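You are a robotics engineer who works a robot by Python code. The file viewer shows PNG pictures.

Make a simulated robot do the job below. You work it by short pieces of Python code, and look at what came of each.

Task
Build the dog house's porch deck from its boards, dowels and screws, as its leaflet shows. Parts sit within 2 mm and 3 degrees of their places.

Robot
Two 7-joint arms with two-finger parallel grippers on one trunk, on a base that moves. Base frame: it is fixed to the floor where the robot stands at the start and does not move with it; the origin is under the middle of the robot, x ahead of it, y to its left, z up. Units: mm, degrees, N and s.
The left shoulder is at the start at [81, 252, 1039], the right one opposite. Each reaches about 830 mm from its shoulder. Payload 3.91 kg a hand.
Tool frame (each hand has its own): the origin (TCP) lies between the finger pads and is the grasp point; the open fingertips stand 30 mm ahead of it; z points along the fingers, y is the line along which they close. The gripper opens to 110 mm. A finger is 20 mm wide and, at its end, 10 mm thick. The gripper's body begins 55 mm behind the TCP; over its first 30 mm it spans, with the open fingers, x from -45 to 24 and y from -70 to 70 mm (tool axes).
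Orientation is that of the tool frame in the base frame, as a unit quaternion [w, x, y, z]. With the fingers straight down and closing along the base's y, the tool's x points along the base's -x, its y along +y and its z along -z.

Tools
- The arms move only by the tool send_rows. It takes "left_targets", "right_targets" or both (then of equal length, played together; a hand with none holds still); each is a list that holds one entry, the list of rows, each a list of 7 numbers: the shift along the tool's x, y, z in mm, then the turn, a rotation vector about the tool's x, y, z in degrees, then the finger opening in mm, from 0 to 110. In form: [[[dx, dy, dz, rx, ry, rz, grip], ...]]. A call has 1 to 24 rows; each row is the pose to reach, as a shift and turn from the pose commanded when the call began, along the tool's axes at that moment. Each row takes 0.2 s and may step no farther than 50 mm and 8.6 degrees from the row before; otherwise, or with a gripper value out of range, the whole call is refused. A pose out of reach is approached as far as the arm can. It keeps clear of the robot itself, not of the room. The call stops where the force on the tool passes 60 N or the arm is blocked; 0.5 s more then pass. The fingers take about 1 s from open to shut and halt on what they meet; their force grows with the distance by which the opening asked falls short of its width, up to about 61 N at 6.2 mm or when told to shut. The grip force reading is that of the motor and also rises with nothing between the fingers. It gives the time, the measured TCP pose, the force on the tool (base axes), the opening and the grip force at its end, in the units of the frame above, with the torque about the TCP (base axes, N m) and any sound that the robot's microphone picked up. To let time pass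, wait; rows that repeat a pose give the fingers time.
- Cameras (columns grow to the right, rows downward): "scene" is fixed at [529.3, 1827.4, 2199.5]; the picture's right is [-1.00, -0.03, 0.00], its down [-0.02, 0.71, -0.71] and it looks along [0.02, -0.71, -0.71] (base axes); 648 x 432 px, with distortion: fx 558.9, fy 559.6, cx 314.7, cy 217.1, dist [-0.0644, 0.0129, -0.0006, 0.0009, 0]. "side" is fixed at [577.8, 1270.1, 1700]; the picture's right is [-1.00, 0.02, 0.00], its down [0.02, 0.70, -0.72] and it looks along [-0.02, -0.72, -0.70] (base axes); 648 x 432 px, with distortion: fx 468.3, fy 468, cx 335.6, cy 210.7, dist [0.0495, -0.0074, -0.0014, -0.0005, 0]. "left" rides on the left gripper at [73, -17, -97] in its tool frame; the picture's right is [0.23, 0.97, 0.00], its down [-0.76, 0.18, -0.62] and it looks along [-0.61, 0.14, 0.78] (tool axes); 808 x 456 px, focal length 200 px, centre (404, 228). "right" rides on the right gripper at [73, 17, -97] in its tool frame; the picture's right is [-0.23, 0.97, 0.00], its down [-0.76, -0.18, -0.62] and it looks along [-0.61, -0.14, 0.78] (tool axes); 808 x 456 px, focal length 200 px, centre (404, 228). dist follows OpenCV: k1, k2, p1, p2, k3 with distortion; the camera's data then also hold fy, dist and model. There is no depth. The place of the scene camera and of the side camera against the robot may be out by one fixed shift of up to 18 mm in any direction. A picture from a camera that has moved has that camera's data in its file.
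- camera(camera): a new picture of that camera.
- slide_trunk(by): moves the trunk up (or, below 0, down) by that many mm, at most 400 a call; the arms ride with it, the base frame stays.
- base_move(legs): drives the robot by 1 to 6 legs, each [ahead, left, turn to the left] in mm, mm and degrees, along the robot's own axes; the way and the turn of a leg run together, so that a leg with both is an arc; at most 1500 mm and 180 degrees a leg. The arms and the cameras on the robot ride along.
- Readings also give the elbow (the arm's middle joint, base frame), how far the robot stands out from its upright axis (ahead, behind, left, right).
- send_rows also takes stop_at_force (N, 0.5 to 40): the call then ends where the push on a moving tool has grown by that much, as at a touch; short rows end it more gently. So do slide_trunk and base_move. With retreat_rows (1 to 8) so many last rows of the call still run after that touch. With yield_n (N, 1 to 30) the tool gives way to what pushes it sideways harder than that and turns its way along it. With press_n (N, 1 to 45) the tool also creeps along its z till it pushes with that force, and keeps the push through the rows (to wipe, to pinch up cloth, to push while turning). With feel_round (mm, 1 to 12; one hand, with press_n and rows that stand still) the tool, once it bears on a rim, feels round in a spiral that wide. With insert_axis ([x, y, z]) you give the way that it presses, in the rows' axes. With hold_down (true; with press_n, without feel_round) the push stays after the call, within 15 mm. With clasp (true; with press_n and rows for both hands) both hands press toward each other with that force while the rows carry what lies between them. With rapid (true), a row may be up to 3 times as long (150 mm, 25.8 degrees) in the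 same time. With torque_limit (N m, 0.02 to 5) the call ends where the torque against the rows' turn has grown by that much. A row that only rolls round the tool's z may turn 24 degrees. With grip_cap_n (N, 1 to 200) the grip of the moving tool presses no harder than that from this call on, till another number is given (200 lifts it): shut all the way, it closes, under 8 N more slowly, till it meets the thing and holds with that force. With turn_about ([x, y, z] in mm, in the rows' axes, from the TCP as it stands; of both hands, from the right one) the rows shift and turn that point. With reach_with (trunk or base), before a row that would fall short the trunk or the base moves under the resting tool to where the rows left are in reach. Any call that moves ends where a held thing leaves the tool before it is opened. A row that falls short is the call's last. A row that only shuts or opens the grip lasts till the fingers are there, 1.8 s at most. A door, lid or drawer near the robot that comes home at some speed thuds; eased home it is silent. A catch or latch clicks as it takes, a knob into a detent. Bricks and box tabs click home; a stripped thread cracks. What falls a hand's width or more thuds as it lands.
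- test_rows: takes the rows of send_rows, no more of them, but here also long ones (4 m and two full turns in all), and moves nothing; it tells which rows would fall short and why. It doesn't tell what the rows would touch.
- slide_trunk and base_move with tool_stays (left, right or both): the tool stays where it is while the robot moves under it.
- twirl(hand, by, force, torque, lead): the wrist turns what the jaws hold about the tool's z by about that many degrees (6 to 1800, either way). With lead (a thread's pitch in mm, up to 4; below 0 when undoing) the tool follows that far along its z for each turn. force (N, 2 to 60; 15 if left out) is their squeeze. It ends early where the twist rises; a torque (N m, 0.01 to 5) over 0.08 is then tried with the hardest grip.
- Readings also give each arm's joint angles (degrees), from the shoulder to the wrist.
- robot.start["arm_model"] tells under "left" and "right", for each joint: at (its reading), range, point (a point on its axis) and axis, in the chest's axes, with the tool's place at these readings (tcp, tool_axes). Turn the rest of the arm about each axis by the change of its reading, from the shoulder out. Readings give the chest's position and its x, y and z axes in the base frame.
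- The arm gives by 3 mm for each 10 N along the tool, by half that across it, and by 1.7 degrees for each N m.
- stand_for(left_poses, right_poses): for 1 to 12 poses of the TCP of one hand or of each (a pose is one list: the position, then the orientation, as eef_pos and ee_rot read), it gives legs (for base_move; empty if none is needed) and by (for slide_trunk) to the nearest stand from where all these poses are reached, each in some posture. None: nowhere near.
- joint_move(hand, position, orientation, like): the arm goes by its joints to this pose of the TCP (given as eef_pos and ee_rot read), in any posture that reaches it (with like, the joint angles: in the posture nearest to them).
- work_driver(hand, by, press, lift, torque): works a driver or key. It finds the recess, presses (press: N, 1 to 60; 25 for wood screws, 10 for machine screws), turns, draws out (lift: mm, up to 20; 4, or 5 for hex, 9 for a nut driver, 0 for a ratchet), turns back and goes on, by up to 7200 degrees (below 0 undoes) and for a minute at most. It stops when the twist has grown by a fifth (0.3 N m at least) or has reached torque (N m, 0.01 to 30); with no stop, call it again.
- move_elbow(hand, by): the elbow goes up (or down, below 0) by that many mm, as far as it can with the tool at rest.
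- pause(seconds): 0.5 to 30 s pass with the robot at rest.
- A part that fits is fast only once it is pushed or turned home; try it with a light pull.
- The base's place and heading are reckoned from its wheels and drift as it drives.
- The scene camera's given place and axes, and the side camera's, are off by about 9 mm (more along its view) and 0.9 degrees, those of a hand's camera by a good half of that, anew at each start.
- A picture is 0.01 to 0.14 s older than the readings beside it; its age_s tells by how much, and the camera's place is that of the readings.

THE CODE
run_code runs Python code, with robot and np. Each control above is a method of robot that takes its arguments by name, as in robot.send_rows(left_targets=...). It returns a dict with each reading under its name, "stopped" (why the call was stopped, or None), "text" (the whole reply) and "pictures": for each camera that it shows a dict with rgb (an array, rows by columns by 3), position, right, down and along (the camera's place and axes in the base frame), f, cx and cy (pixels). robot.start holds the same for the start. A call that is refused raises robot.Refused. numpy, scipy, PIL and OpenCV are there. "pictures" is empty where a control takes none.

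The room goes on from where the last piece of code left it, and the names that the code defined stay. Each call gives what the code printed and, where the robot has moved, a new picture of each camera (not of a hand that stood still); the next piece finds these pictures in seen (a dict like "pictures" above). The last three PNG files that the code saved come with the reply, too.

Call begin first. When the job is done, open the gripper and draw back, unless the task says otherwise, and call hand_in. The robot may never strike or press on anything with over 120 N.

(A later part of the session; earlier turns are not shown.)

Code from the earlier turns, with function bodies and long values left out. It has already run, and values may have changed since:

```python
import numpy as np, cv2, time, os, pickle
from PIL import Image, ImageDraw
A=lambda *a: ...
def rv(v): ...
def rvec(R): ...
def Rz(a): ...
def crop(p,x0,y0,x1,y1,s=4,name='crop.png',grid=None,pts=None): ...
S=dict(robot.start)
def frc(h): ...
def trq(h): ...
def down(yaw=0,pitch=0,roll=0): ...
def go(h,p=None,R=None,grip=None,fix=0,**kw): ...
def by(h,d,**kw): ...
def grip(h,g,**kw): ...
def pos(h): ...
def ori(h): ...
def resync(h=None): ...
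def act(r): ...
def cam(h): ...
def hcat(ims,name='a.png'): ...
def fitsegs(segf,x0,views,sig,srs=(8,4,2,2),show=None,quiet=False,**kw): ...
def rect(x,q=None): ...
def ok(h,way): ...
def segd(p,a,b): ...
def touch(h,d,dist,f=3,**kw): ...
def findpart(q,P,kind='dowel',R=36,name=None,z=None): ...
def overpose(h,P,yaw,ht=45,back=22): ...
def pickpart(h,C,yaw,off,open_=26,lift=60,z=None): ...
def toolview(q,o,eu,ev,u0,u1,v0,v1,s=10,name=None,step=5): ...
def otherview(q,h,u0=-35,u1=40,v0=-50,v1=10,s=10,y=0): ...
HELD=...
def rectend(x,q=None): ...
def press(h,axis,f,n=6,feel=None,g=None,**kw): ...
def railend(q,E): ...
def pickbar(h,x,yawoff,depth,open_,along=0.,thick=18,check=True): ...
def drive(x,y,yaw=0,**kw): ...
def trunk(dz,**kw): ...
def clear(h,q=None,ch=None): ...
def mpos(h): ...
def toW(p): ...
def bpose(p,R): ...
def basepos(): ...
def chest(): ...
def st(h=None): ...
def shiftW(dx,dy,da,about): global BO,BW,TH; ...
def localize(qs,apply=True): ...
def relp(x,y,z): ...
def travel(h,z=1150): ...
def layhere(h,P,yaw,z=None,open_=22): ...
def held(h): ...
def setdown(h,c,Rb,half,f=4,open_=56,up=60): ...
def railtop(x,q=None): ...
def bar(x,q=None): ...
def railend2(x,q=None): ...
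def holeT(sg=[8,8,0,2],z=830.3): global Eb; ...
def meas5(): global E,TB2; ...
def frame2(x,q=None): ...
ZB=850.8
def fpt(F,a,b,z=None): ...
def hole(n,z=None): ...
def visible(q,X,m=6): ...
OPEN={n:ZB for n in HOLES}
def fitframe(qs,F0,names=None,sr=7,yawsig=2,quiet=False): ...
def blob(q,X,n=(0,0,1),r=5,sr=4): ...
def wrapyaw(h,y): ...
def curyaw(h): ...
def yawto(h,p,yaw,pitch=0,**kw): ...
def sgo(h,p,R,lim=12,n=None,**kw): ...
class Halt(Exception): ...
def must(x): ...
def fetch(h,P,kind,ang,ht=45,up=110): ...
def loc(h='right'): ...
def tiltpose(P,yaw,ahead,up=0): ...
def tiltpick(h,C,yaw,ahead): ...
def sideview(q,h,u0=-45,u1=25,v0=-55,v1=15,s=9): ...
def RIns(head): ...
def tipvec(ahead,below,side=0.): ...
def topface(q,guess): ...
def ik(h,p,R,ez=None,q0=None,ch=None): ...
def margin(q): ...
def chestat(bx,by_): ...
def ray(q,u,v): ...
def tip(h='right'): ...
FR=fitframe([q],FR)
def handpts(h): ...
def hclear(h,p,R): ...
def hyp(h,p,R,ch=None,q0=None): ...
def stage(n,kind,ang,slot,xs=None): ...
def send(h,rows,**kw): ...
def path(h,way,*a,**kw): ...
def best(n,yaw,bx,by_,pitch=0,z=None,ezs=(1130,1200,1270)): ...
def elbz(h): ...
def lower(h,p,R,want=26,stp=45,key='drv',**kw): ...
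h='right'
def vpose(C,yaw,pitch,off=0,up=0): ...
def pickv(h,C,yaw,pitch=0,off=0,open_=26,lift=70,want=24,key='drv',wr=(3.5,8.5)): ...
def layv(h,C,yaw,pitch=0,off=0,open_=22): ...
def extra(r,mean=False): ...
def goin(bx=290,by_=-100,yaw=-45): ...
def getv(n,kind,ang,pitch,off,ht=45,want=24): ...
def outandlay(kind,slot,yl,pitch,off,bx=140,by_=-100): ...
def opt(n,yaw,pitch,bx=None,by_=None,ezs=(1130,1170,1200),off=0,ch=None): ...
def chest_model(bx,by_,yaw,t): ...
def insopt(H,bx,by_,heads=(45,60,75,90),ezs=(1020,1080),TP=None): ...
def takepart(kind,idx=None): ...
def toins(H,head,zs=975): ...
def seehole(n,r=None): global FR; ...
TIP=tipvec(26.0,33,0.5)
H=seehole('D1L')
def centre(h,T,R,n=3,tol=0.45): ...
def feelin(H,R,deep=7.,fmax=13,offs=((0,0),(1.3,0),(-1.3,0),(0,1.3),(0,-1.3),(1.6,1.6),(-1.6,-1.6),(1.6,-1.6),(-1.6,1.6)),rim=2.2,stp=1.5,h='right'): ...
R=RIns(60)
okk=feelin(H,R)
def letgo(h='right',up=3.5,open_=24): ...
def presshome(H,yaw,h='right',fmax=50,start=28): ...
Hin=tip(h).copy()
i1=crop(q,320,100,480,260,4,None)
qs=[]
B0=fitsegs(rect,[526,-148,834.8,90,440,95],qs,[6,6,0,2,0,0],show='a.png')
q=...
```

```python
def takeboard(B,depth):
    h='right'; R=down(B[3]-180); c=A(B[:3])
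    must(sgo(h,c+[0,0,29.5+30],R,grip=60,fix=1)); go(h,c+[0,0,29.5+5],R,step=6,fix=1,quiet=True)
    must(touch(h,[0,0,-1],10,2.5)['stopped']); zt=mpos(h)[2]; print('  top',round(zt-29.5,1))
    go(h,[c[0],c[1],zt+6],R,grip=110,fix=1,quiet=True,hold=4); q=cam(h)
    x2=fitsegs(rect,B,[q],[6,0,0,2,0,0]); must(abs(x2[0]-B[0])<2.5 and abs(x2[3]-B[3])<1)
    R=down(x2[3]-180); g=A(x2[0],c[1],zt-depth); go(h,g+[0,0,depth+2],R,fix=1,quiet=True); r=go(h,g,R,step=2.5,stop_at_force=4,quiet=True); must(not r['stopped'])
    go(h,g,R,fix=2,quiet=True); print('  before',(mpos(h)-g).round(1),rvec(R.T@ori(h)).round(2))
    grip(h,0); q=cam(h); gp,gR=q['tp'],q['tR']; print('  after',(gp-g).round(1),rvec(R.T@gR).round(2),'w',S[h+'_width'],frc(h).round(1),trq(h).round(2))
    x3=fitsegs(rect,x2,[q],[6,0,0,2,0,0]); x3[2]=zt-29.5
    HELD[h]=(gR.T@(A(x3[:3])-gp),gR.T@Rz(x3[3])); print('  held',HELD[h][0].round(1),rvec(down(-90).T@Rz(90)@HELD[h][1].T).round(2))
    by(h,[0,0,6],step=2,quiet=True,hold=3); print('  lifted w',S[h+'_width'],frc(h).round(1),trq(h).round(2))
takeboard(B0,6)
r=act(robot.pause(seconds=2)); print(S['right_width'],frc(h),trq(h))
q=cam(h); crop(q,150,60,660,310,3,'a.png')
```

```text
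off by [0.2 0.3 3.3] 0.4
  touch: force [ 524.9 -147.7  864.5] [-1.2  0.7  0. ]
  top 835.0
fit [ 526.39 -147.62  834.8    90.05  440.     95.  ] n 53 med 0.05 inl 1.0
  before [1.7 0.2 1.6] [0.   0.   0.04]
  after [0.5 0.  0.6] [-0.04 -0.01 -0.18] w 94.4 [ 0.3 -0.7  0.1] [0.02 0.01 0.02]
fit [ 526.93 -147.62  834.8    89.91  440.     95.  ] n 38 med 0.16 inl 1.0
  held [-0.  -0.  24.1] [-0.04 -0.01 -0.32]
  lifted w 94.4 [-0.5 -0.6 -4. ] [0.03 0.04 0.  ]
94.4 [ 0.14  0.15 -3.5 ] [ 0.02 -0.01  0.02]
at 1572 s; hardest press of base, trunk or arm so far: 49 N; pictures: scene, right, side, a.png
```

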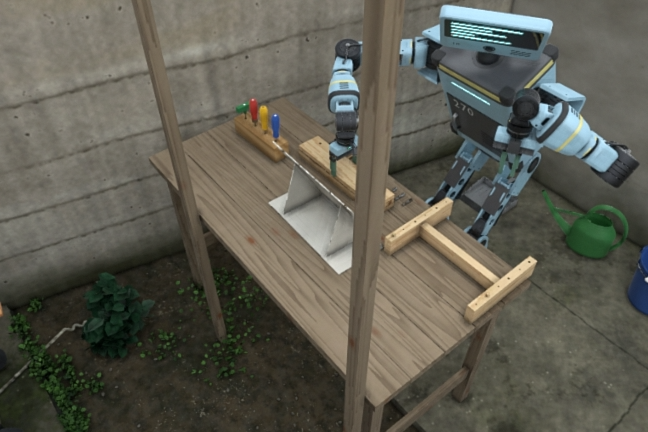

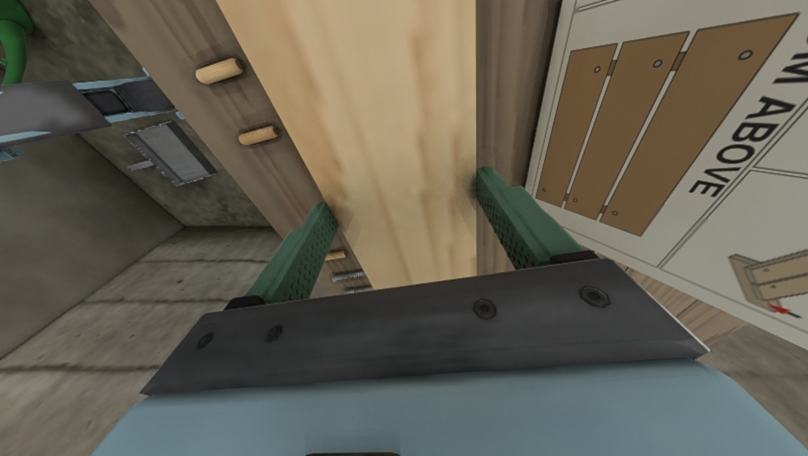

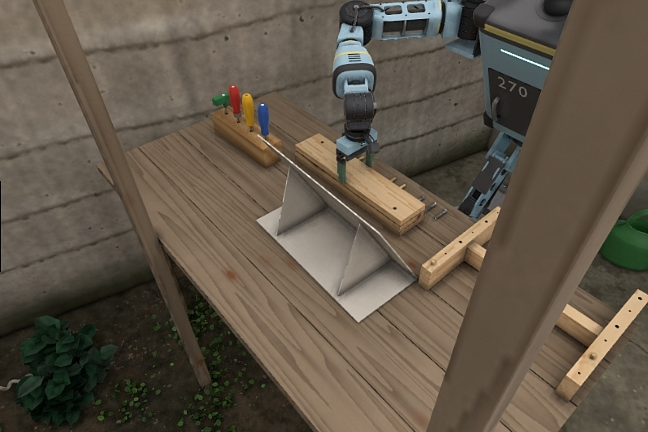

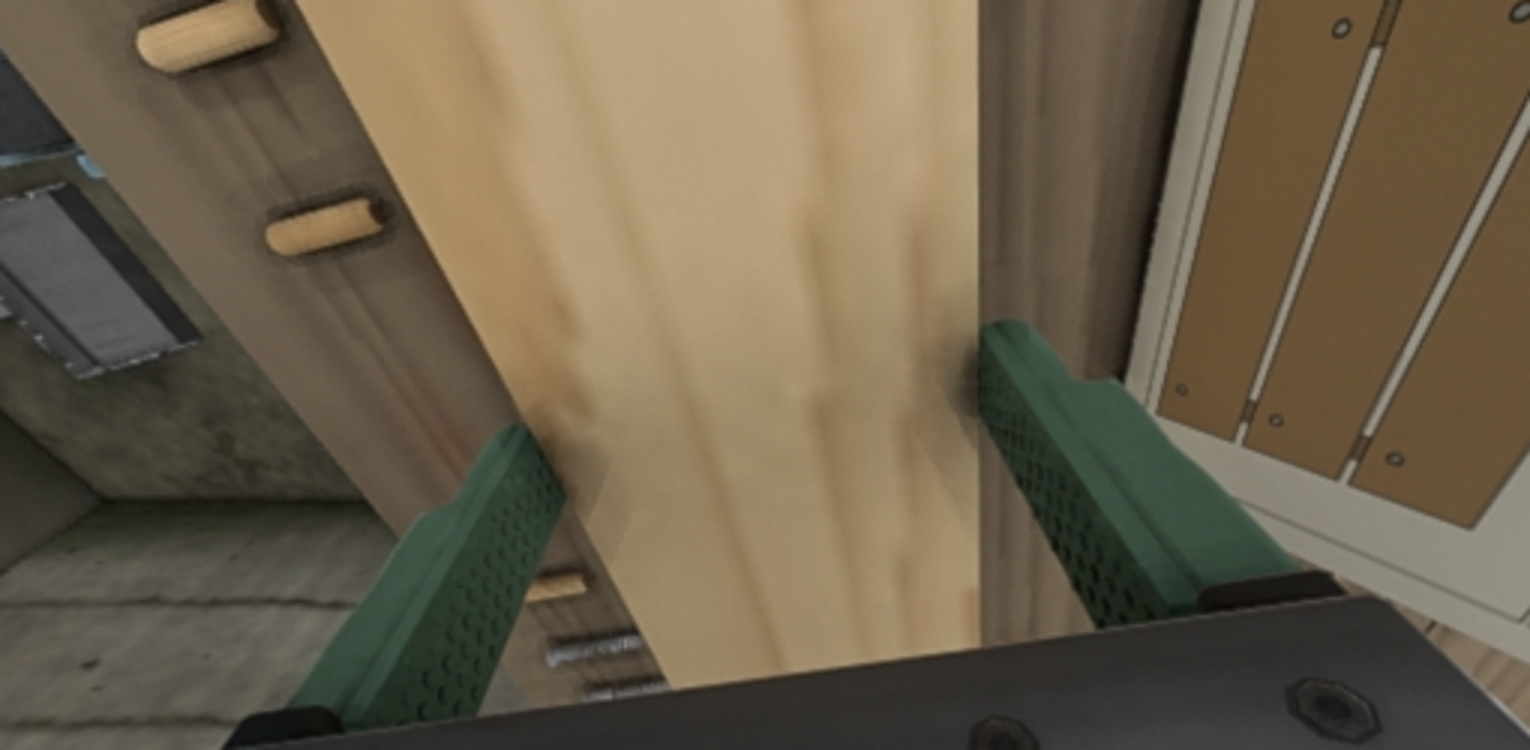

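```python
def inhand(h='right',q=None):
    "fit of the held board's long edges in the tool frame: across, depth, yaw, tilt"
    q=q or cam(h); v,Rv=HELD[h]
    def segs(x,q):
        c=q['tp']+q['tR']@(v+A(0,x[0],x[1])); Rb=q['tR']@rv(A(0,x[3],x[2]))@Rv
        return [(c+Rb@A(-60,s*47.5,0),c+Rb@A(85,s*47.5,0),c) for s in(1,-1)]
    return fitsegs(segs,[0,0,0,0],[q],[3,3,2,2],srs=(3,2,2))
inhand()
act(robot.pause(seconds=8)); by(h,[0,20,6],quiet=True); by(h,[0,-20,0],quiet=True); inhand(); print(S['right_width'],frc(h),trq(h))
```

```text
fit [ 0.   -0.01  0.04  0.05] n 89 med 0.03 inl 1.0
fit [-0.04 -0.08  0.05 -0.02] n 88 med 0.04 inl 1.0
94.4 [ 0.5  -0.19 -4.  ] [0.01 0.   0.  ]
at 1582 s; hardest press of base, trunk or arm so far: 49 N; pictures: scene, right, side
```

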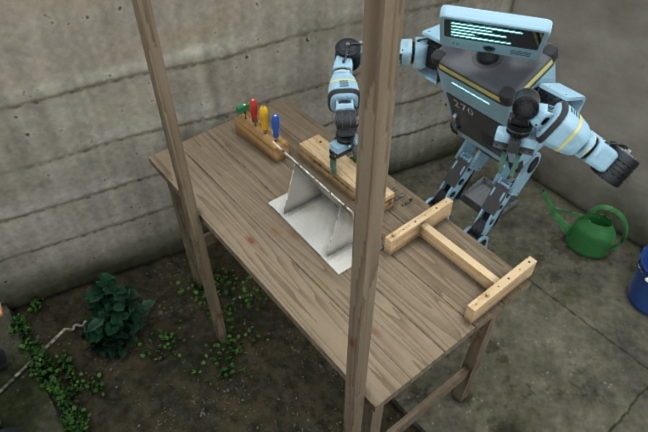

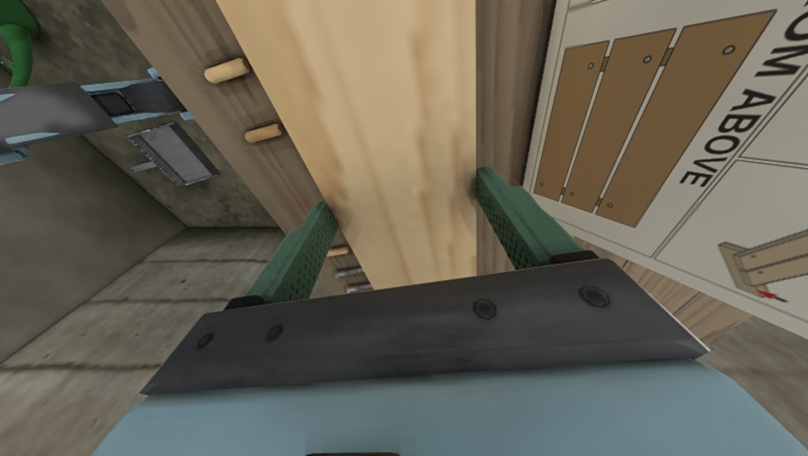

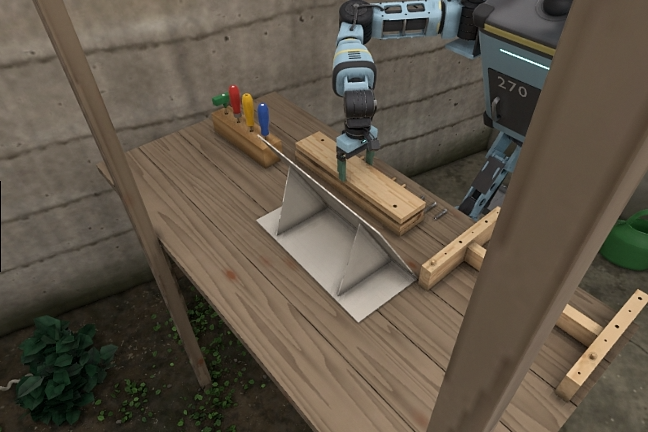

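```python
def bpose(c,yaw=90,tilt=0,h='right'):
    "tool pose for the held board's top centre at c"
    v,Rv=HELD[h]; R=rv(A(tilt,0,0))@Rz(yaw)@Rv.T; return A(c)-R@v,R
go(h,*bpose([526,-148,925]),step=12,quiet=True); go(h,*bpose([526,-20,925]),step=18,quiet=True)
drive(50,500); print(S['right_width'],frc(h)); inhand()
st()
must(sgo('left',[560,760,1050],down(60,0),grip=110))
must(sgo('left',[560,665,975],down(90,0),fix=1)); st('left')
ql=cam('left'); FRl=fitframe([ql],FR)
```

```text
base [ 45.4 497.1   1.3] None
94.4 [ 0.01 -0.14 -4.4 ]
fit [-0.05 -0.03 -0.01 -0.02] n 88 med 0.04 inl 1.0
L p [ 424.8  838.7 1164.5] z [ 0.147  0.089 -0.985] y [-0.516  0.857  0.   ] w 22.4 F [ 0.5 -0.3  0.7] T [0.01 0.02 0.  ] j [136  67 -73 122 -73 115 -92] elb [ 240. 1047. 1210.]
R p [563.9 402.6 947.8] z [-0.001  0.001 -1.   ] y [ 0.999  0.043 -0.001] w 94.4 F [ 0.  -0.1 -4.4] T [-0.02  0.02  0.02] j [ 123   26 -100   95  -84   82  -24] elb [ 426.  130. 1180.]
L p [560.5 665.1 974.8] z [ 0.     0.001 -1.   ] y [-1.    -0.001 -0.   ] w 110.5 F [ 0.6 -0.5 -0.3] T [-0.02  0.03 -0.02] j [122  35 -95  98 -85  88 -28] elb [ 389.  921. 1172.]
  frame [496.22 396.04  -0.63] D2L(-8.2,-0.0) S2L(7.0,-0.1) D3L(0.0,-0.3) S3L(-0.0,0.6)
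at 1597 s; hardest press of base, trunk or arm so far: 49 N; pictures: scene, right, left, side
```

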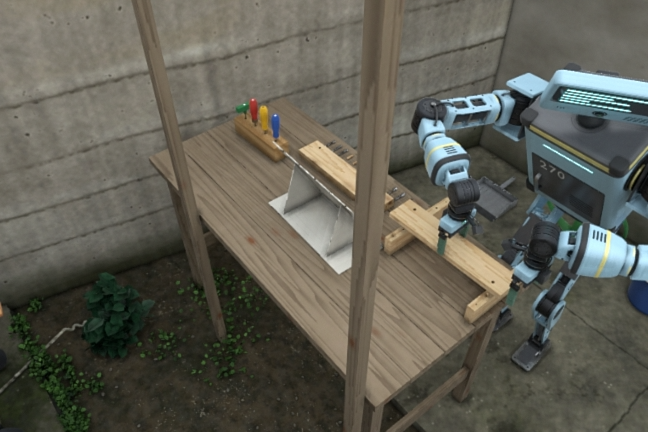

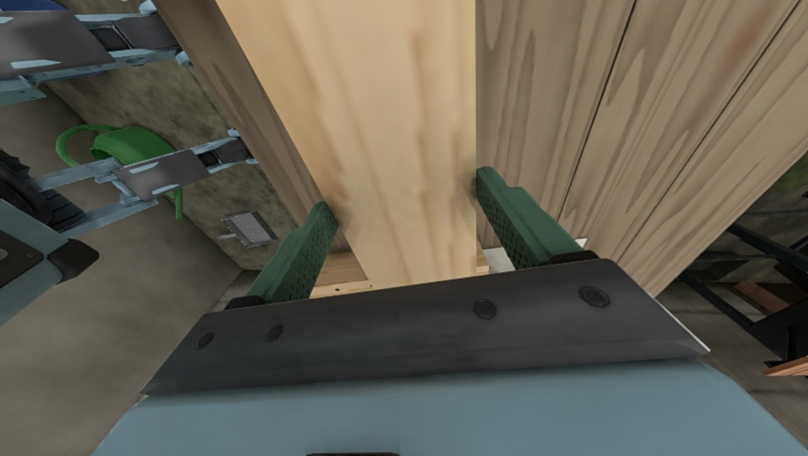

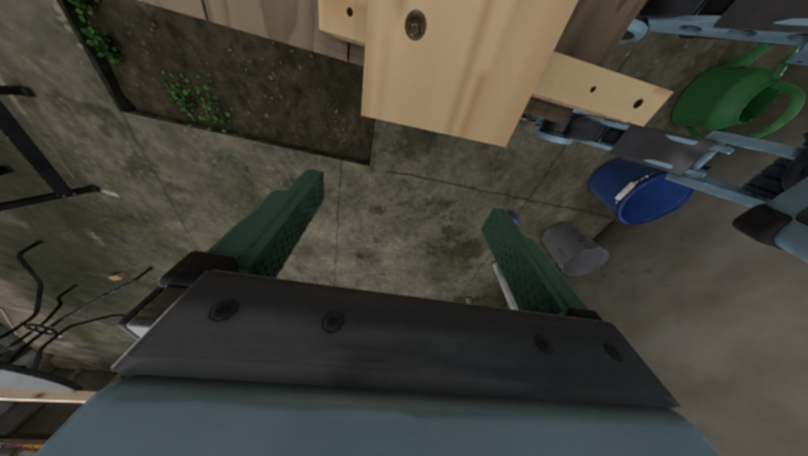

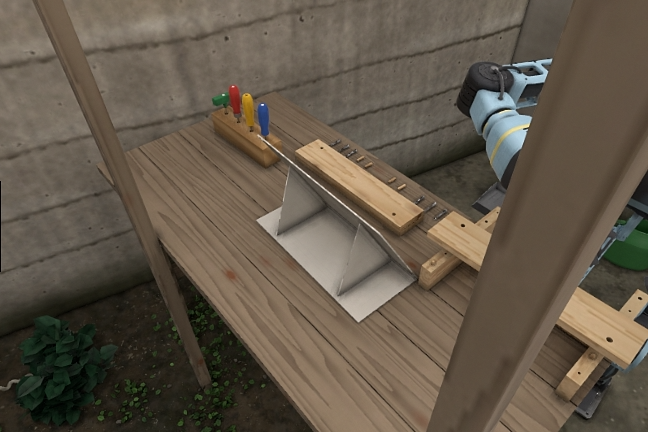

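```python
go(h,*bpose([602,397,895]),step=12,fix=1,quiet=True)
must(sgo('left',[550,655,950],down(90,0),fix=1))
q=cam(h); ql=cam('left')
FRl=fitframe([ql],FRl,names=['S2L','D2L','D3L','S3L'])
Image.fromarray(np.vstack([q['rgb'][:330],ql['rgb'][:330]])).resize((1616,1320),Image.BICUBIC).save('a.png')
```

```text
  frame [499.81 397.78   0.44] S2L(-0.0,0.0) D2L(-0.0,0.0) D3L(0.0,-0.0) S3L(0.0,0.0)
at 1600 s; hardest press of base, trunk or arm so far: 49 N; pictures: scene, right, left, side, a.png
```

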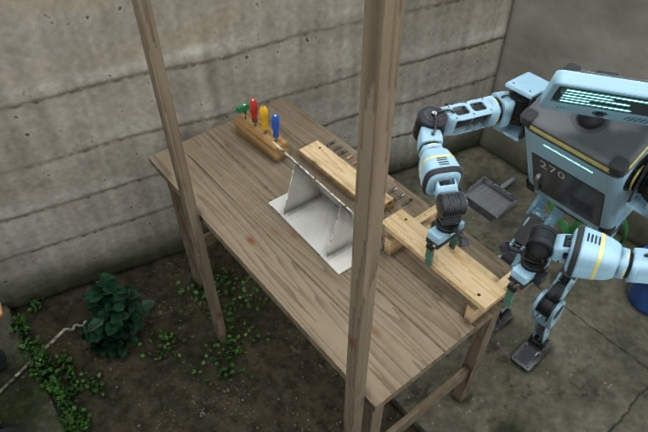

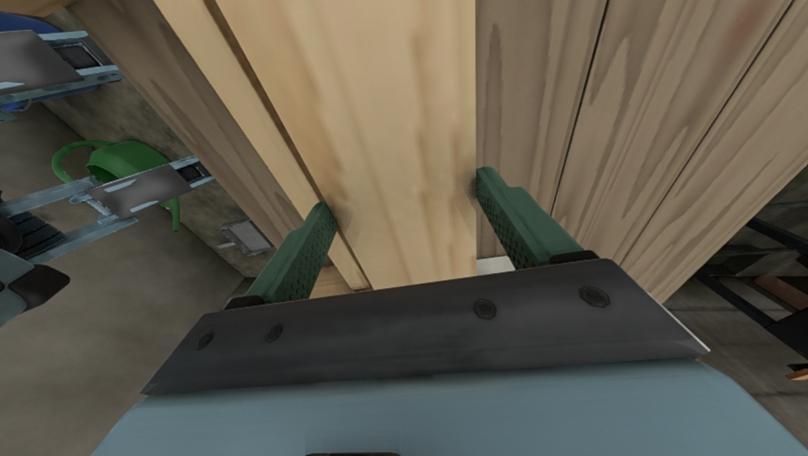

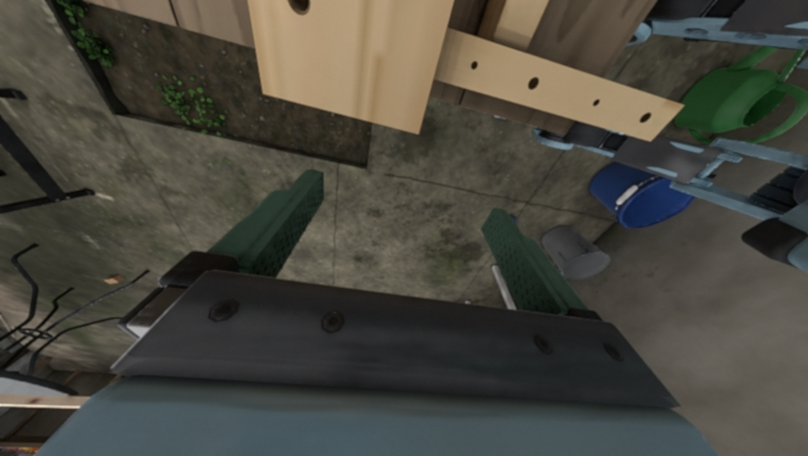

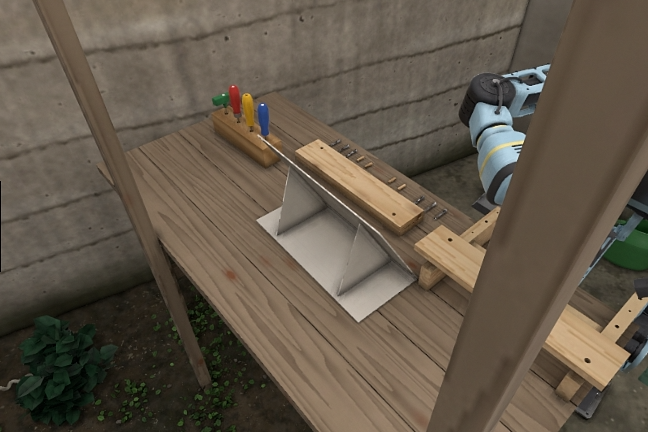

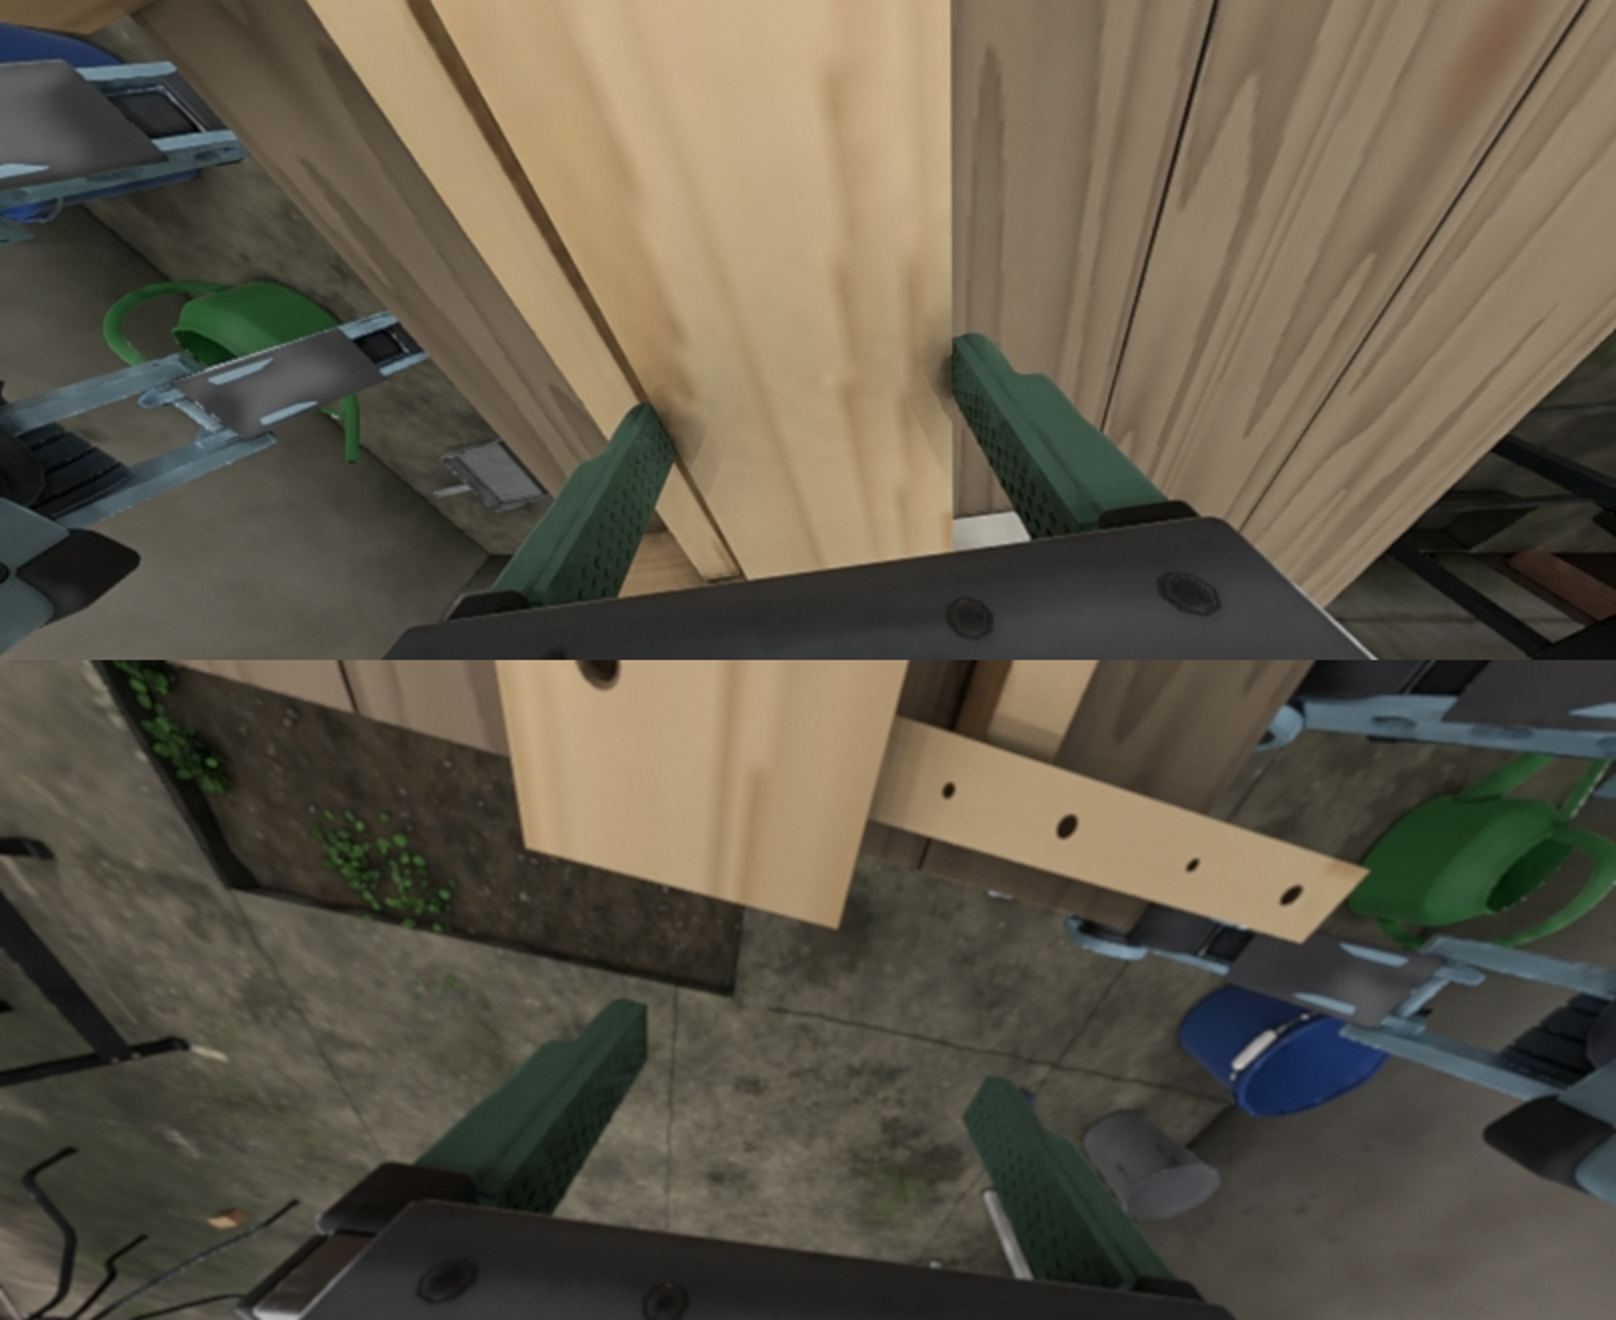

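```python
def balign(a0,names,show=None):
    "offsets of the held board from its place (frame x = a0)"
    global FRl
    q=cam('right'); ql=cam('left'); v,Rv=HELD['right']; c=q['tp']+q['tR']@v; Rb=q['tR']@Rv; yb=np.degrees(np.arctan2(Rb[1,0],Rb[0,0]))
    FRl=fitframe([ql],FRl,names=names,quiet=True); zl=(c+Rb@A(176,0,0))[2]; zr=(c-Rb@A(176,0,0))[2]
    def endsegs(x,q):
        e=A(x[:3]); u=Rz(x[3])@A(1,0,0); w=Rz(x[3])@A(0,47.5,0); m=e-u*10
        return [(e+u*44+w,e+u*44-w,m),(e+u*44+w,e-u*40+w,m),(e+u*44-w,e-u*40-w,m)]
    e0=c+Rb@A(176,0,0); E=fitsegs(endsegs,[*e0,yb],[ql],[5,5,2,1],srs=(6,3,2,2),quiet=True,show=show)
    E2=fitsegs(endsegs,[E[0],E[1],zl,E[3]],[ql],[5,5,0,1],srs=(2,2),quiet=True)
    T=fpt(FRl,a0,176); X=A(E[:3])+Rz(E[3])@A(0,-24,0); P,dia,_=blob(ql,X,r=5,sr=3)
    print('  left cam: end off',(E[:2]-T[:2]).round(2),'(fixed z',(E2[:2]-T[:2]).round(2),') z',E[2].round(1),'pose z',zl.round(1),'hole',(P-X)[:2].round(2),'yaw rel',round(E[3]-90-FRl[2],2),'FR',FRl.round(2))
    def railsegs(x,q):
        m=A(x[0],c[1],836.8); u=Rz(x[1])@A(0,1,0); w=Rz(x[1])@A(x[2]/2,0,0); return [(m+s*w-u*120,m+s*w+u*110,m) for s in(1,-1)]
    out=dict(l=E[:2]-T[:2],yl=E[3]-90-FRl[2],zl=zl,zr=zr,c=c,yb=yb)
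    if a0>60:
        Rl=fitsegs(railsegs,[FRl[0],FRl[2],28],[q],[5,1,3],srs=(5,3,2,2),quiet=True)
        print('  right cam: rail',Rl.round(2),'centre dx',round(c[0]-Rl[0]-a0,2),'yaw rel',round(yb-90-Rl[1],2),'z ends',zl.round(1),zr.round(1)); out.update(dx=c[0]-Rl[0]-a0,yr=yb-90-Rl[1])
    return out
go(h,*bpose([603.5,398.5,883],90.4),step=6,fix=1,quiet=True)
must(sgo('left',[560,630,945],down(90,0),fix=1))
o=balign(104,['S2L','D2L','D3L','S3L'],'a.png')
```

```text
left cam: end off [-1.37  0.23] (fixed z [-1.23  0.48] ) z 883.9 pose z 883.2 hole [-0.   -0.18] yaw rel -0.3 FR [501.22 397.6    0.65]
  right cam: rail [500.86   0.52  27.45] centre dx -1.78 yaw rel -0.2 z ends 883.2 883.3
at 1603 s; hardest press of base, trunk or arm so far: 49 N; pictures: scene, right, left, side, a.png
```

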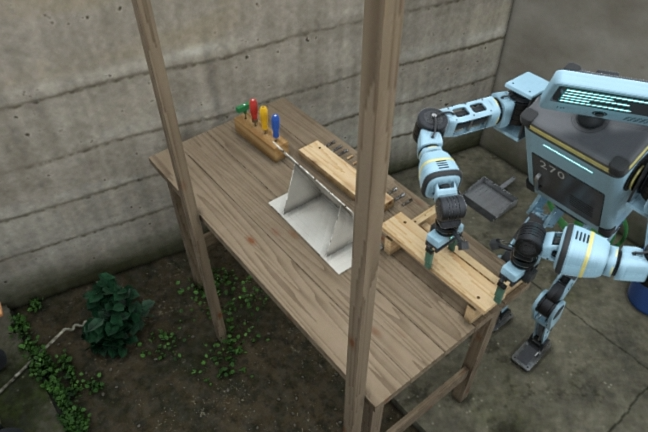

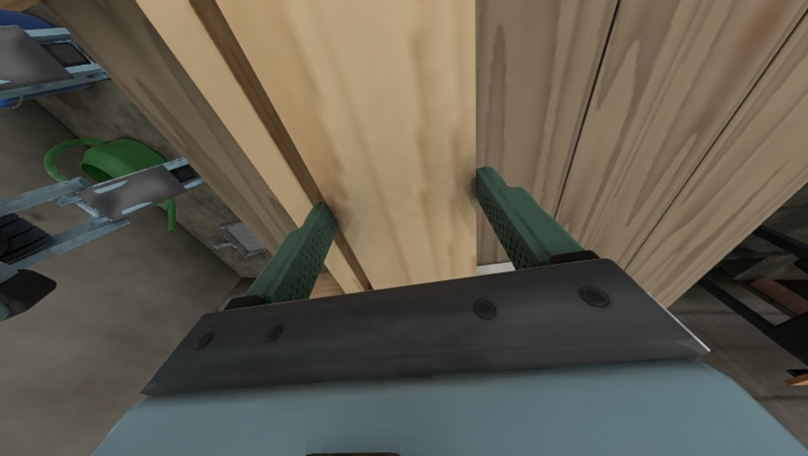

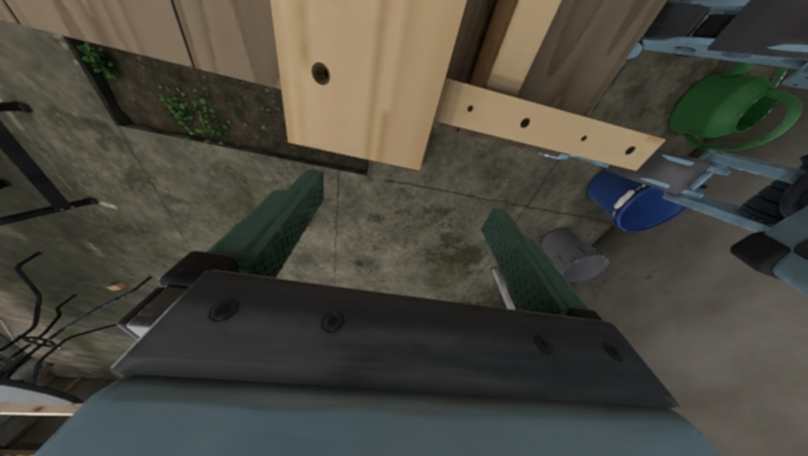

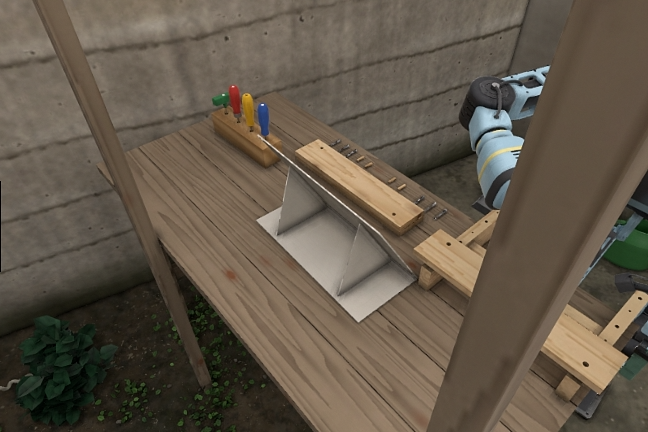

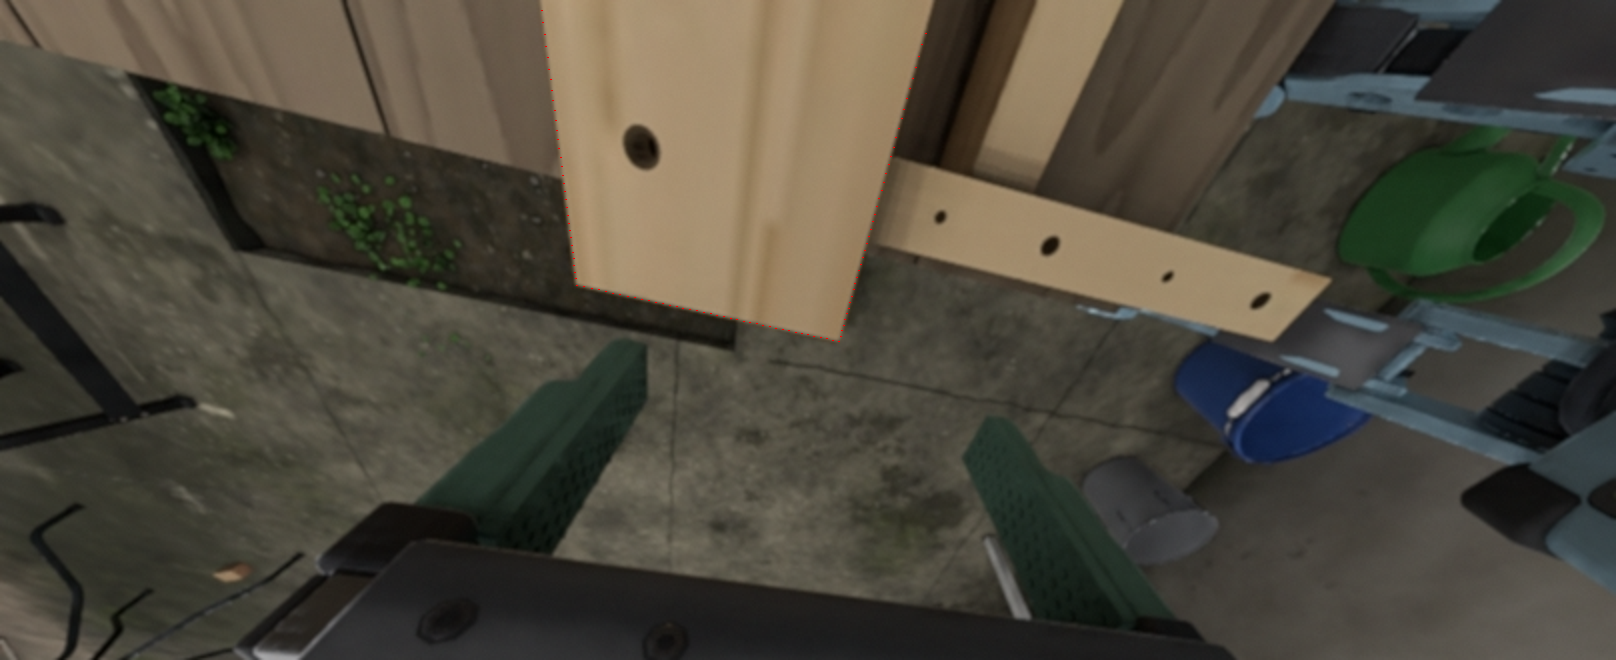

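```python
def bcorr(o,dz=0):
    yr=(o['yl']+o.get('yr',o['yl']))/2; dxl=o['l'][0]+176*np.radians(yr); dx=(dxl+o.get('dx',dxl))/2
    Rn=Rz(-yr)@ori(h); print('  correct',round(-dx,2),round(-o['l'][1],2),round(-yr,2))
    go(h,pos(h)+A(-dx,-o['l'][1],dz),Rn,step=3,quiet=True,hold=2)
bcorr(o,-2.5); o=balign(104,['S2L','D2L','D3L','S3L'])
if max(abs(o['l']).max(),abs(o['dx']),abs(o['yr'])*3)>0.5: bcorr(o); o=balign(104,['S2L','D2L','D3L','S3L'])
print(frc(h),trq(h))
```

```text
correct 1.95 -0.23 0.25
  left cam: end off [-1.23 -0.64] (fixed z [-1.16 -0.51] ) z 882.0 pose z 881.6 hole [ 0.03 -0.19] yaw rel 0.22 FR [500.58 397.27   0.61]
  right cam: rail [501.48   0.48  27.49] centre dx -0.22 yaw rel 0.28 z ends 881.6 880.9
  correct 0.34 0.64 -0.25
  left cam: end off [ 0.52 -0.63] (fixed z [ 0.56 -0.54] ) z 881.6 pose z 881.4 hole [ 0.04 -0.2 ] yaw rel -0.29 FR [500.29 397.2    0.6 ]
  right cam: rail [501.23   0.6   27.49] centre dx 0.03 yaw rel -0.22 z ends 881.4 881.0
[ 0.23 -0.34 -3.7 ] [-0.01 -0.04 -0.01]
at 1604 s; hardest press of base, trunk or arm so far: 49 N; pictures: scene, side
```

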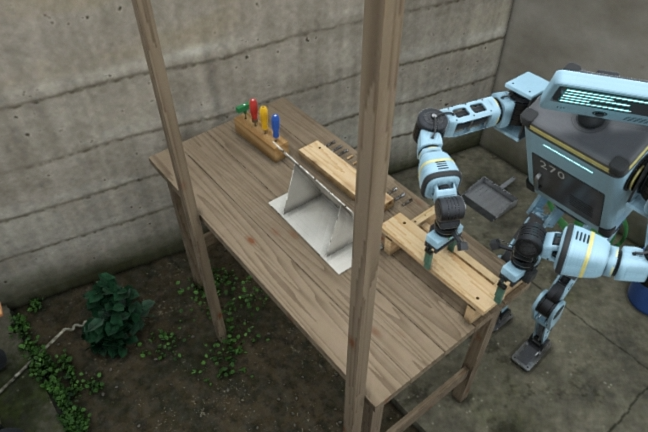

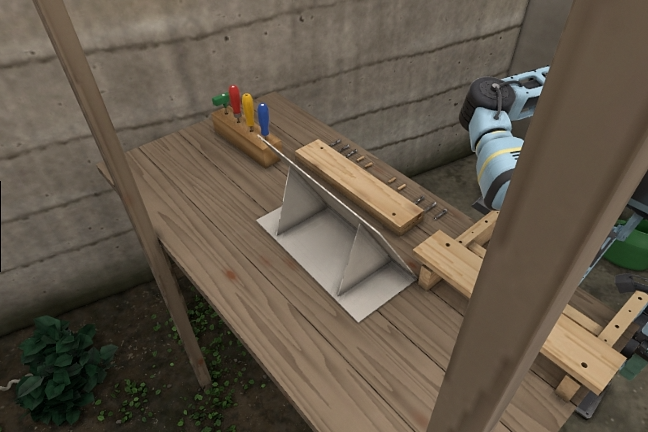

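```python
def bstate():
    v,Rv=HELD[h]; c=mpos(h)+ori(h)@v; Rb=ori(h)@Rv; F=frc(h); T=trq(h)
    return 'z %.1f L %.1f R %.1f yaw %.2f xy %.1f %.1f F %.1f %.1f %.1f T %.2f %.2f %.2f'%(c[2],(c+Rb@A(176,0,0))[2],(c-Rb@A(176,0,0))[2],np.degrees(np.arctan2(Rb[1,0],Rb[0,0])),c[0],c[1],*F,*T)
go(h,pos(h)+A(0,0.5,-1),Rz(0.12)@ori(h),quiet=True,hold=2); o=balign(104,['S2L','D2L','D3L','S3L']); print(bstate())
for i in range(6):
    by(h,[0,0,-1.3],quiet=True,hold=2); print(bstate())
    if frc(h)[2]>2.5 or abs(trq(h)[0])>0.3: break
o=balign(104,['S2L','D2L','D3L','S3L'])
```

```text
left cam: end off [1.2 0.2] (fixed z [1.28 0.35] ) z 881.3 pose z 880.9 hole [ 0.05 -0.19] yaw rel -0.29 FR [500.36 397.27   0.61]
  right cam: rail [501.23   0.59  27.49] centre dx 0.55 yaw rel -0.21 z ends 880.9 880.4
z 881.6 L 881.8 R 881.4 yaw 90.38 xy 606.4 399.6 F -0.7 0.3 -4.1 T 0.01 0.03 -0.01
z 880.4 L 880.7 R 880.1 yaw 90.32 xy 604.3 399.7 F -0.9 -1.6 -3.0 T -0.01 0.01 -0.02
z 878.0 L 878.3 R 877.7 yaw 90.29 xy 604.8 399.0 F 0.3 0.3 -4.0 T -0.01 -0.01 -0.04
z 877.1 L 877.3 R 876.8 yaw 90.34 xy 605.0 398.5 F 1.0 -0.5 -3.3 T -0.06 -0.08 0.03
z 876.9 L 877.0 R 876.8 yaw 90.37 xy 604.6 398.5 F 1.5 -1.5 -0.7 T -0.06 -0.05 0.10
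z 876.6 L 876.7 R 876.5 yaw 90.40 xy 604.6 398.4 F 1.9 -2.3 1.3 T -0.08 -0.07 0.15
z 876.6 L 876.7 R 876.5 yaw 90.41 xy 604.8 398.5 F -2.1 -3.1 1.8 T -0.07 -0.02 0.09
  left cam: end off [-0.01  0.13] (fixed z [0.11 0.35] ) z 876.2 pose z 875.6 hole [ 0.02 -0.16] yaw rel -0.09 FR [500.63 397.61   0.61]
  right cam: rail [501.18   0.44  27.43] centre dx -0.23 yaw rel -0.0 z ends 875.6 876.1
at 1609 s; hardest press of base, trunk or arm so far: 49 N; pictures: scene, right, side
```

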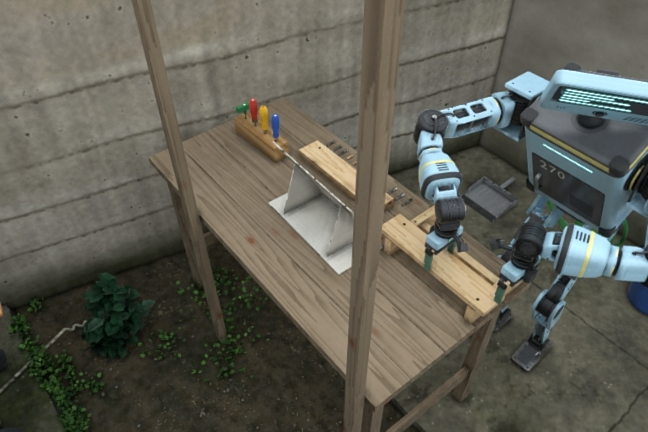

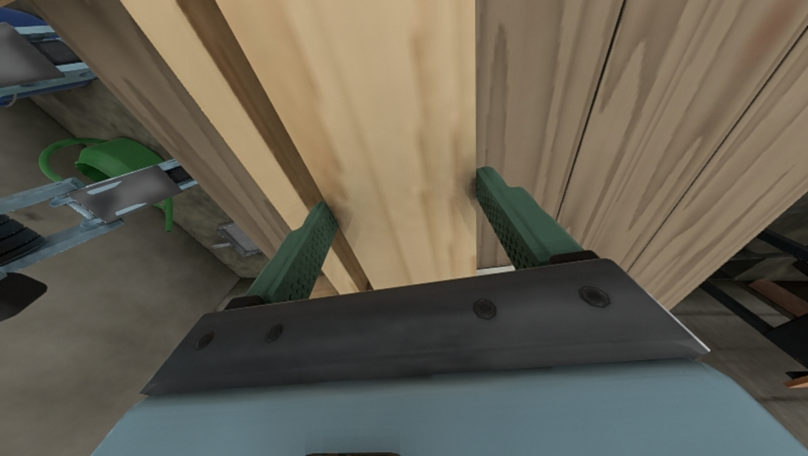

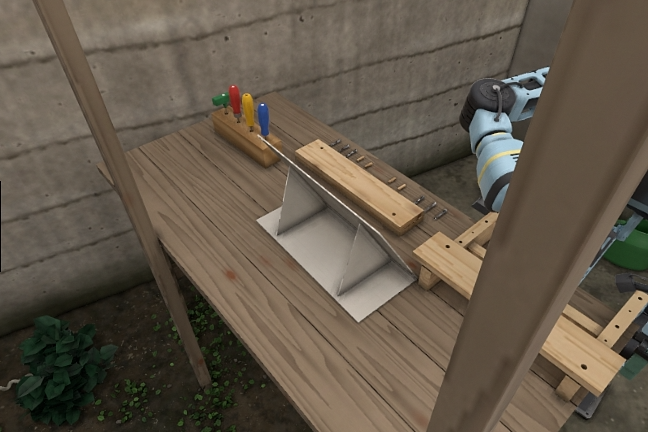

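```python
for i in range(16):
    F=frc(h); by(h,[F[0]*0.08,F[1]*0.08,-2],quiet=True,hold=1); print(bstate())
    if frc(h)[2]>38 or abs(trq(h)[0])>0.6: break
o=balign(104,['S2L','D2L','D3L','S3L']); inhand()
```

```text
z 876.5 L 876.3 R 876.7 yaw 90.45 xy 606.1 399.2 F -2.7 -4.1 5.9 T -0.12 -0.01 0.16
z 874.8 L 874.6 R 875.0 yaw 90.45 xy 605.2 398.9 F -3.2 -3.0 8.4 T -0.11 0.02 0.14
z 875.1 L 874.9 R 875.3 yaw 90.49 xy 605.1 398.9 F -2.2 -2.1 11.0 T -0.18 -0.03 0.05
z 874.6 L 874.3 R 874.9 yaw 90.56 xy 605.1 398.9 F -2.1 -2.8 13.8 T -0.14 -0.01 0.09
z 872.8 L 872.5 R 873.1 yaw 90.56 xy 605.9 398.3 F -3.0 -4.1 17.0 T -0.16 0.04 0.09
z 872.4 L 872.2 R 872.6 yaw 90.56 xy 605.1 399.0 F -0.7 -2.4 20.8 T -0.16 0.09 0.13
z 871.4 L 871.4 R 871.4 yaw 90.56 xy 605.6 398.0 F -0.3 -2.8 22.9 T -0.14 0.13 0.11
z 870.6 L 870.8 R 870.4 yaw 90.51 xy 604.8 398.2 F 0.0 -1.9 25.6 T -0.04 0.09 0.01
z 871.0 L 871.9 R 870.1 yaw 90.46 xy 603.9 398.2 F -2.1 -3.6 26.9 T -0.11 0.12 0.07
z 868.5 L 869.3 R 867.7 yaw 90.41 xy 604.2 399.5 F -1.9 -3.1 27.9 T -0.11 0.19 0.02
z 868.0 L 868.9 R 867.0 yaw 90.35 xy 605.2 400.0 F -0.3 -1.4 30.3 T -0.06 0.16 -0.02
z 866.3 L 867.5 R 865.1 yaw 90.30 xy 605.1 398.8 F 3.3 -2.8 31.6 T -0.07 0.08 -0.01
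z 866.5 L 868.2 R 864.8 yaw 90.20 xy 606.0 399.5 F 0.9 -0.5 33.4 T -0.01 0.16 -0.01
z 863.8 L 865.5 R 862.1 yaw 90.20 xy 604.9 399.4 F -1.4 -0.2 32.5 T -0.00 0.35 -0.06
z 863.5 L 865.1 R 861.9 yaw 90.20 xy 604.8 399.4 F -0.0 1.1 35.0 T -0.08 0.32 -0.05
z 863.6 L 865.9 R 861.3 yaw 90.20 xy 606.4 399.9 F -1.0 -0.5 39.7 T -0.02 0.26 -0.07
  left cam: end off [0.42 0.01] (fixed z [-0.18  1.46] ) z 870.4 pose z 866.1 hole [-0.03 -0.09] yaw rel -0.07 FR [500.56 397.89   0.62]
  right cam: rail [501.42   0.51  27.55] centre dx 0.54 yaw rel -0.32 z ends 866.1 861.9
fit [ 1.1  -1.59 -0.38 -0.42] n 45 med 0.03 inl 0.98
at 1618 s; hardest press of base, trunk or arm so far: 49 N; pictures: scene, right, side
```

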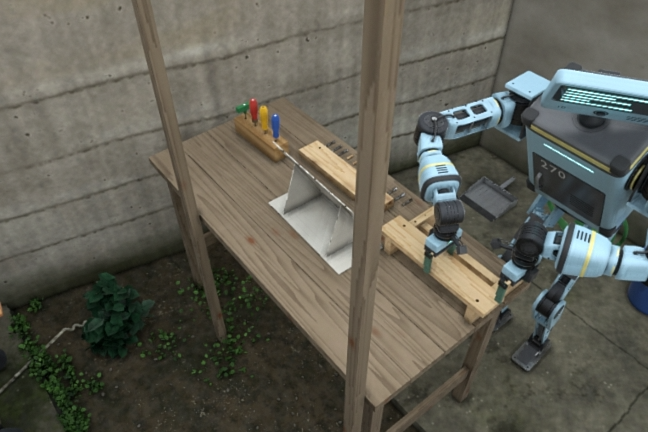

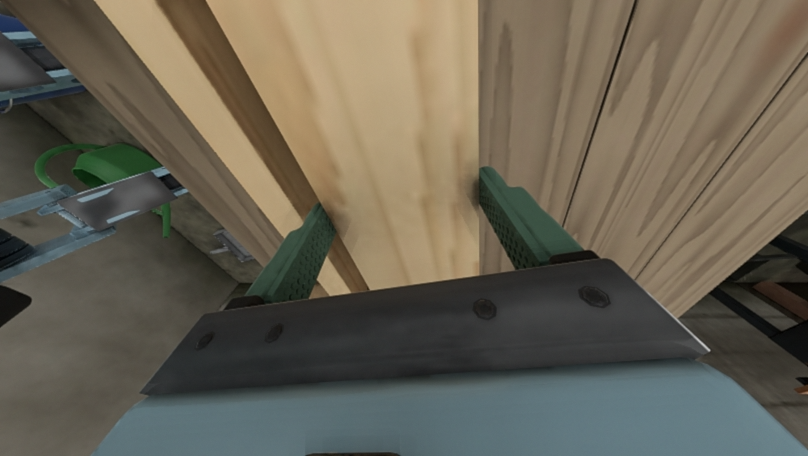

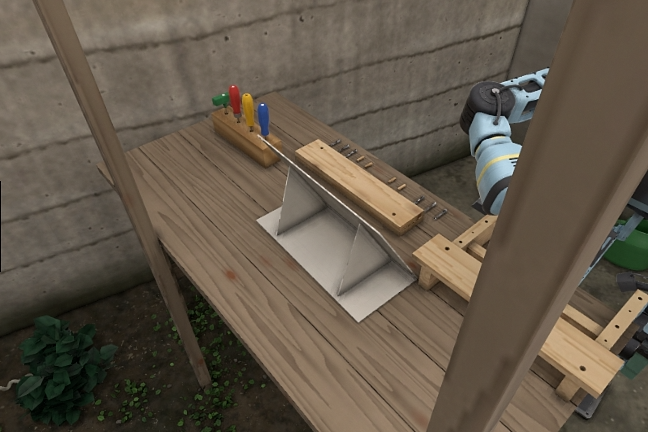

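```python
send(h,[[0,0,0,0,0,0,0]]*6,press_n=1); resync(h); grip(h,110); HELD.pop(h,None); by(h,[0,0,40],step=12,quiet=True)
FR=A([501.2,397.8,0.55]); ZD=ZB+18
def pressend(h,P,yaw,f=45):
    Rv=down(yaw,0); must(sgo(h,[P[0],P[1],ZD+29.5+30],Rv,grip=0,fix=1)); go(h,[P[0],P[1],ZD+29.5+11],Rv,step=8,fix=1,quiet=True)
    must(touch(h,[0,0,-1],16,4)['stopped']); pr=lambda: round(float(mpos(h)[2]-29.5-ZD),1); log=[pr()]
    for ff in (25,f,f): send(h,[[0,0,0,0,0,0,0]]*7,press_n=ff); log.append((pr(),round(frc(h)[2])))
    send(h,[[0,0,0,0,0,0,0]]*6,press_n=2); resync(h); print('  end',log,'relaxed',pr()); by(h,[0,0,35],step=15,quiet=True)
must(sgo('left',[540,720,1020],down(60,0)))
pressend(h,fpt(FR,92,176),-90); pressend(h,fpt(FR,116,-176),-90); pressend(h,fpt(FR,104,176),-90)
for n in ('S1R','S1L'): OPEN[n]=ZD
```

```text
touch: force [590.4 576.  898. ] [-0.1 -0.4 -1.1]
  end [-0.3, (-0.5, 24), (-0.5, 45), (-0.5, 45)] relaxed -0.4
  touch: force [618.3 222.4 897.6] [-0.1 -0.6  0.3]
  end [-0.7, (-0.8, 26), (-0.9, 46), (-0.9, 45)] relaxed -0.3
  touch: force [603.3 573.8 898.2] [-0.3 -0.3  0.3]
  end [-0.1, (-0.2, 24), (-0.2, 45), (-0.2, 45)] relaxed -0.6
at 1671 s; hardest press of base, trunk or arm so far: 49 N; pictures: scene, right, left, side
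```

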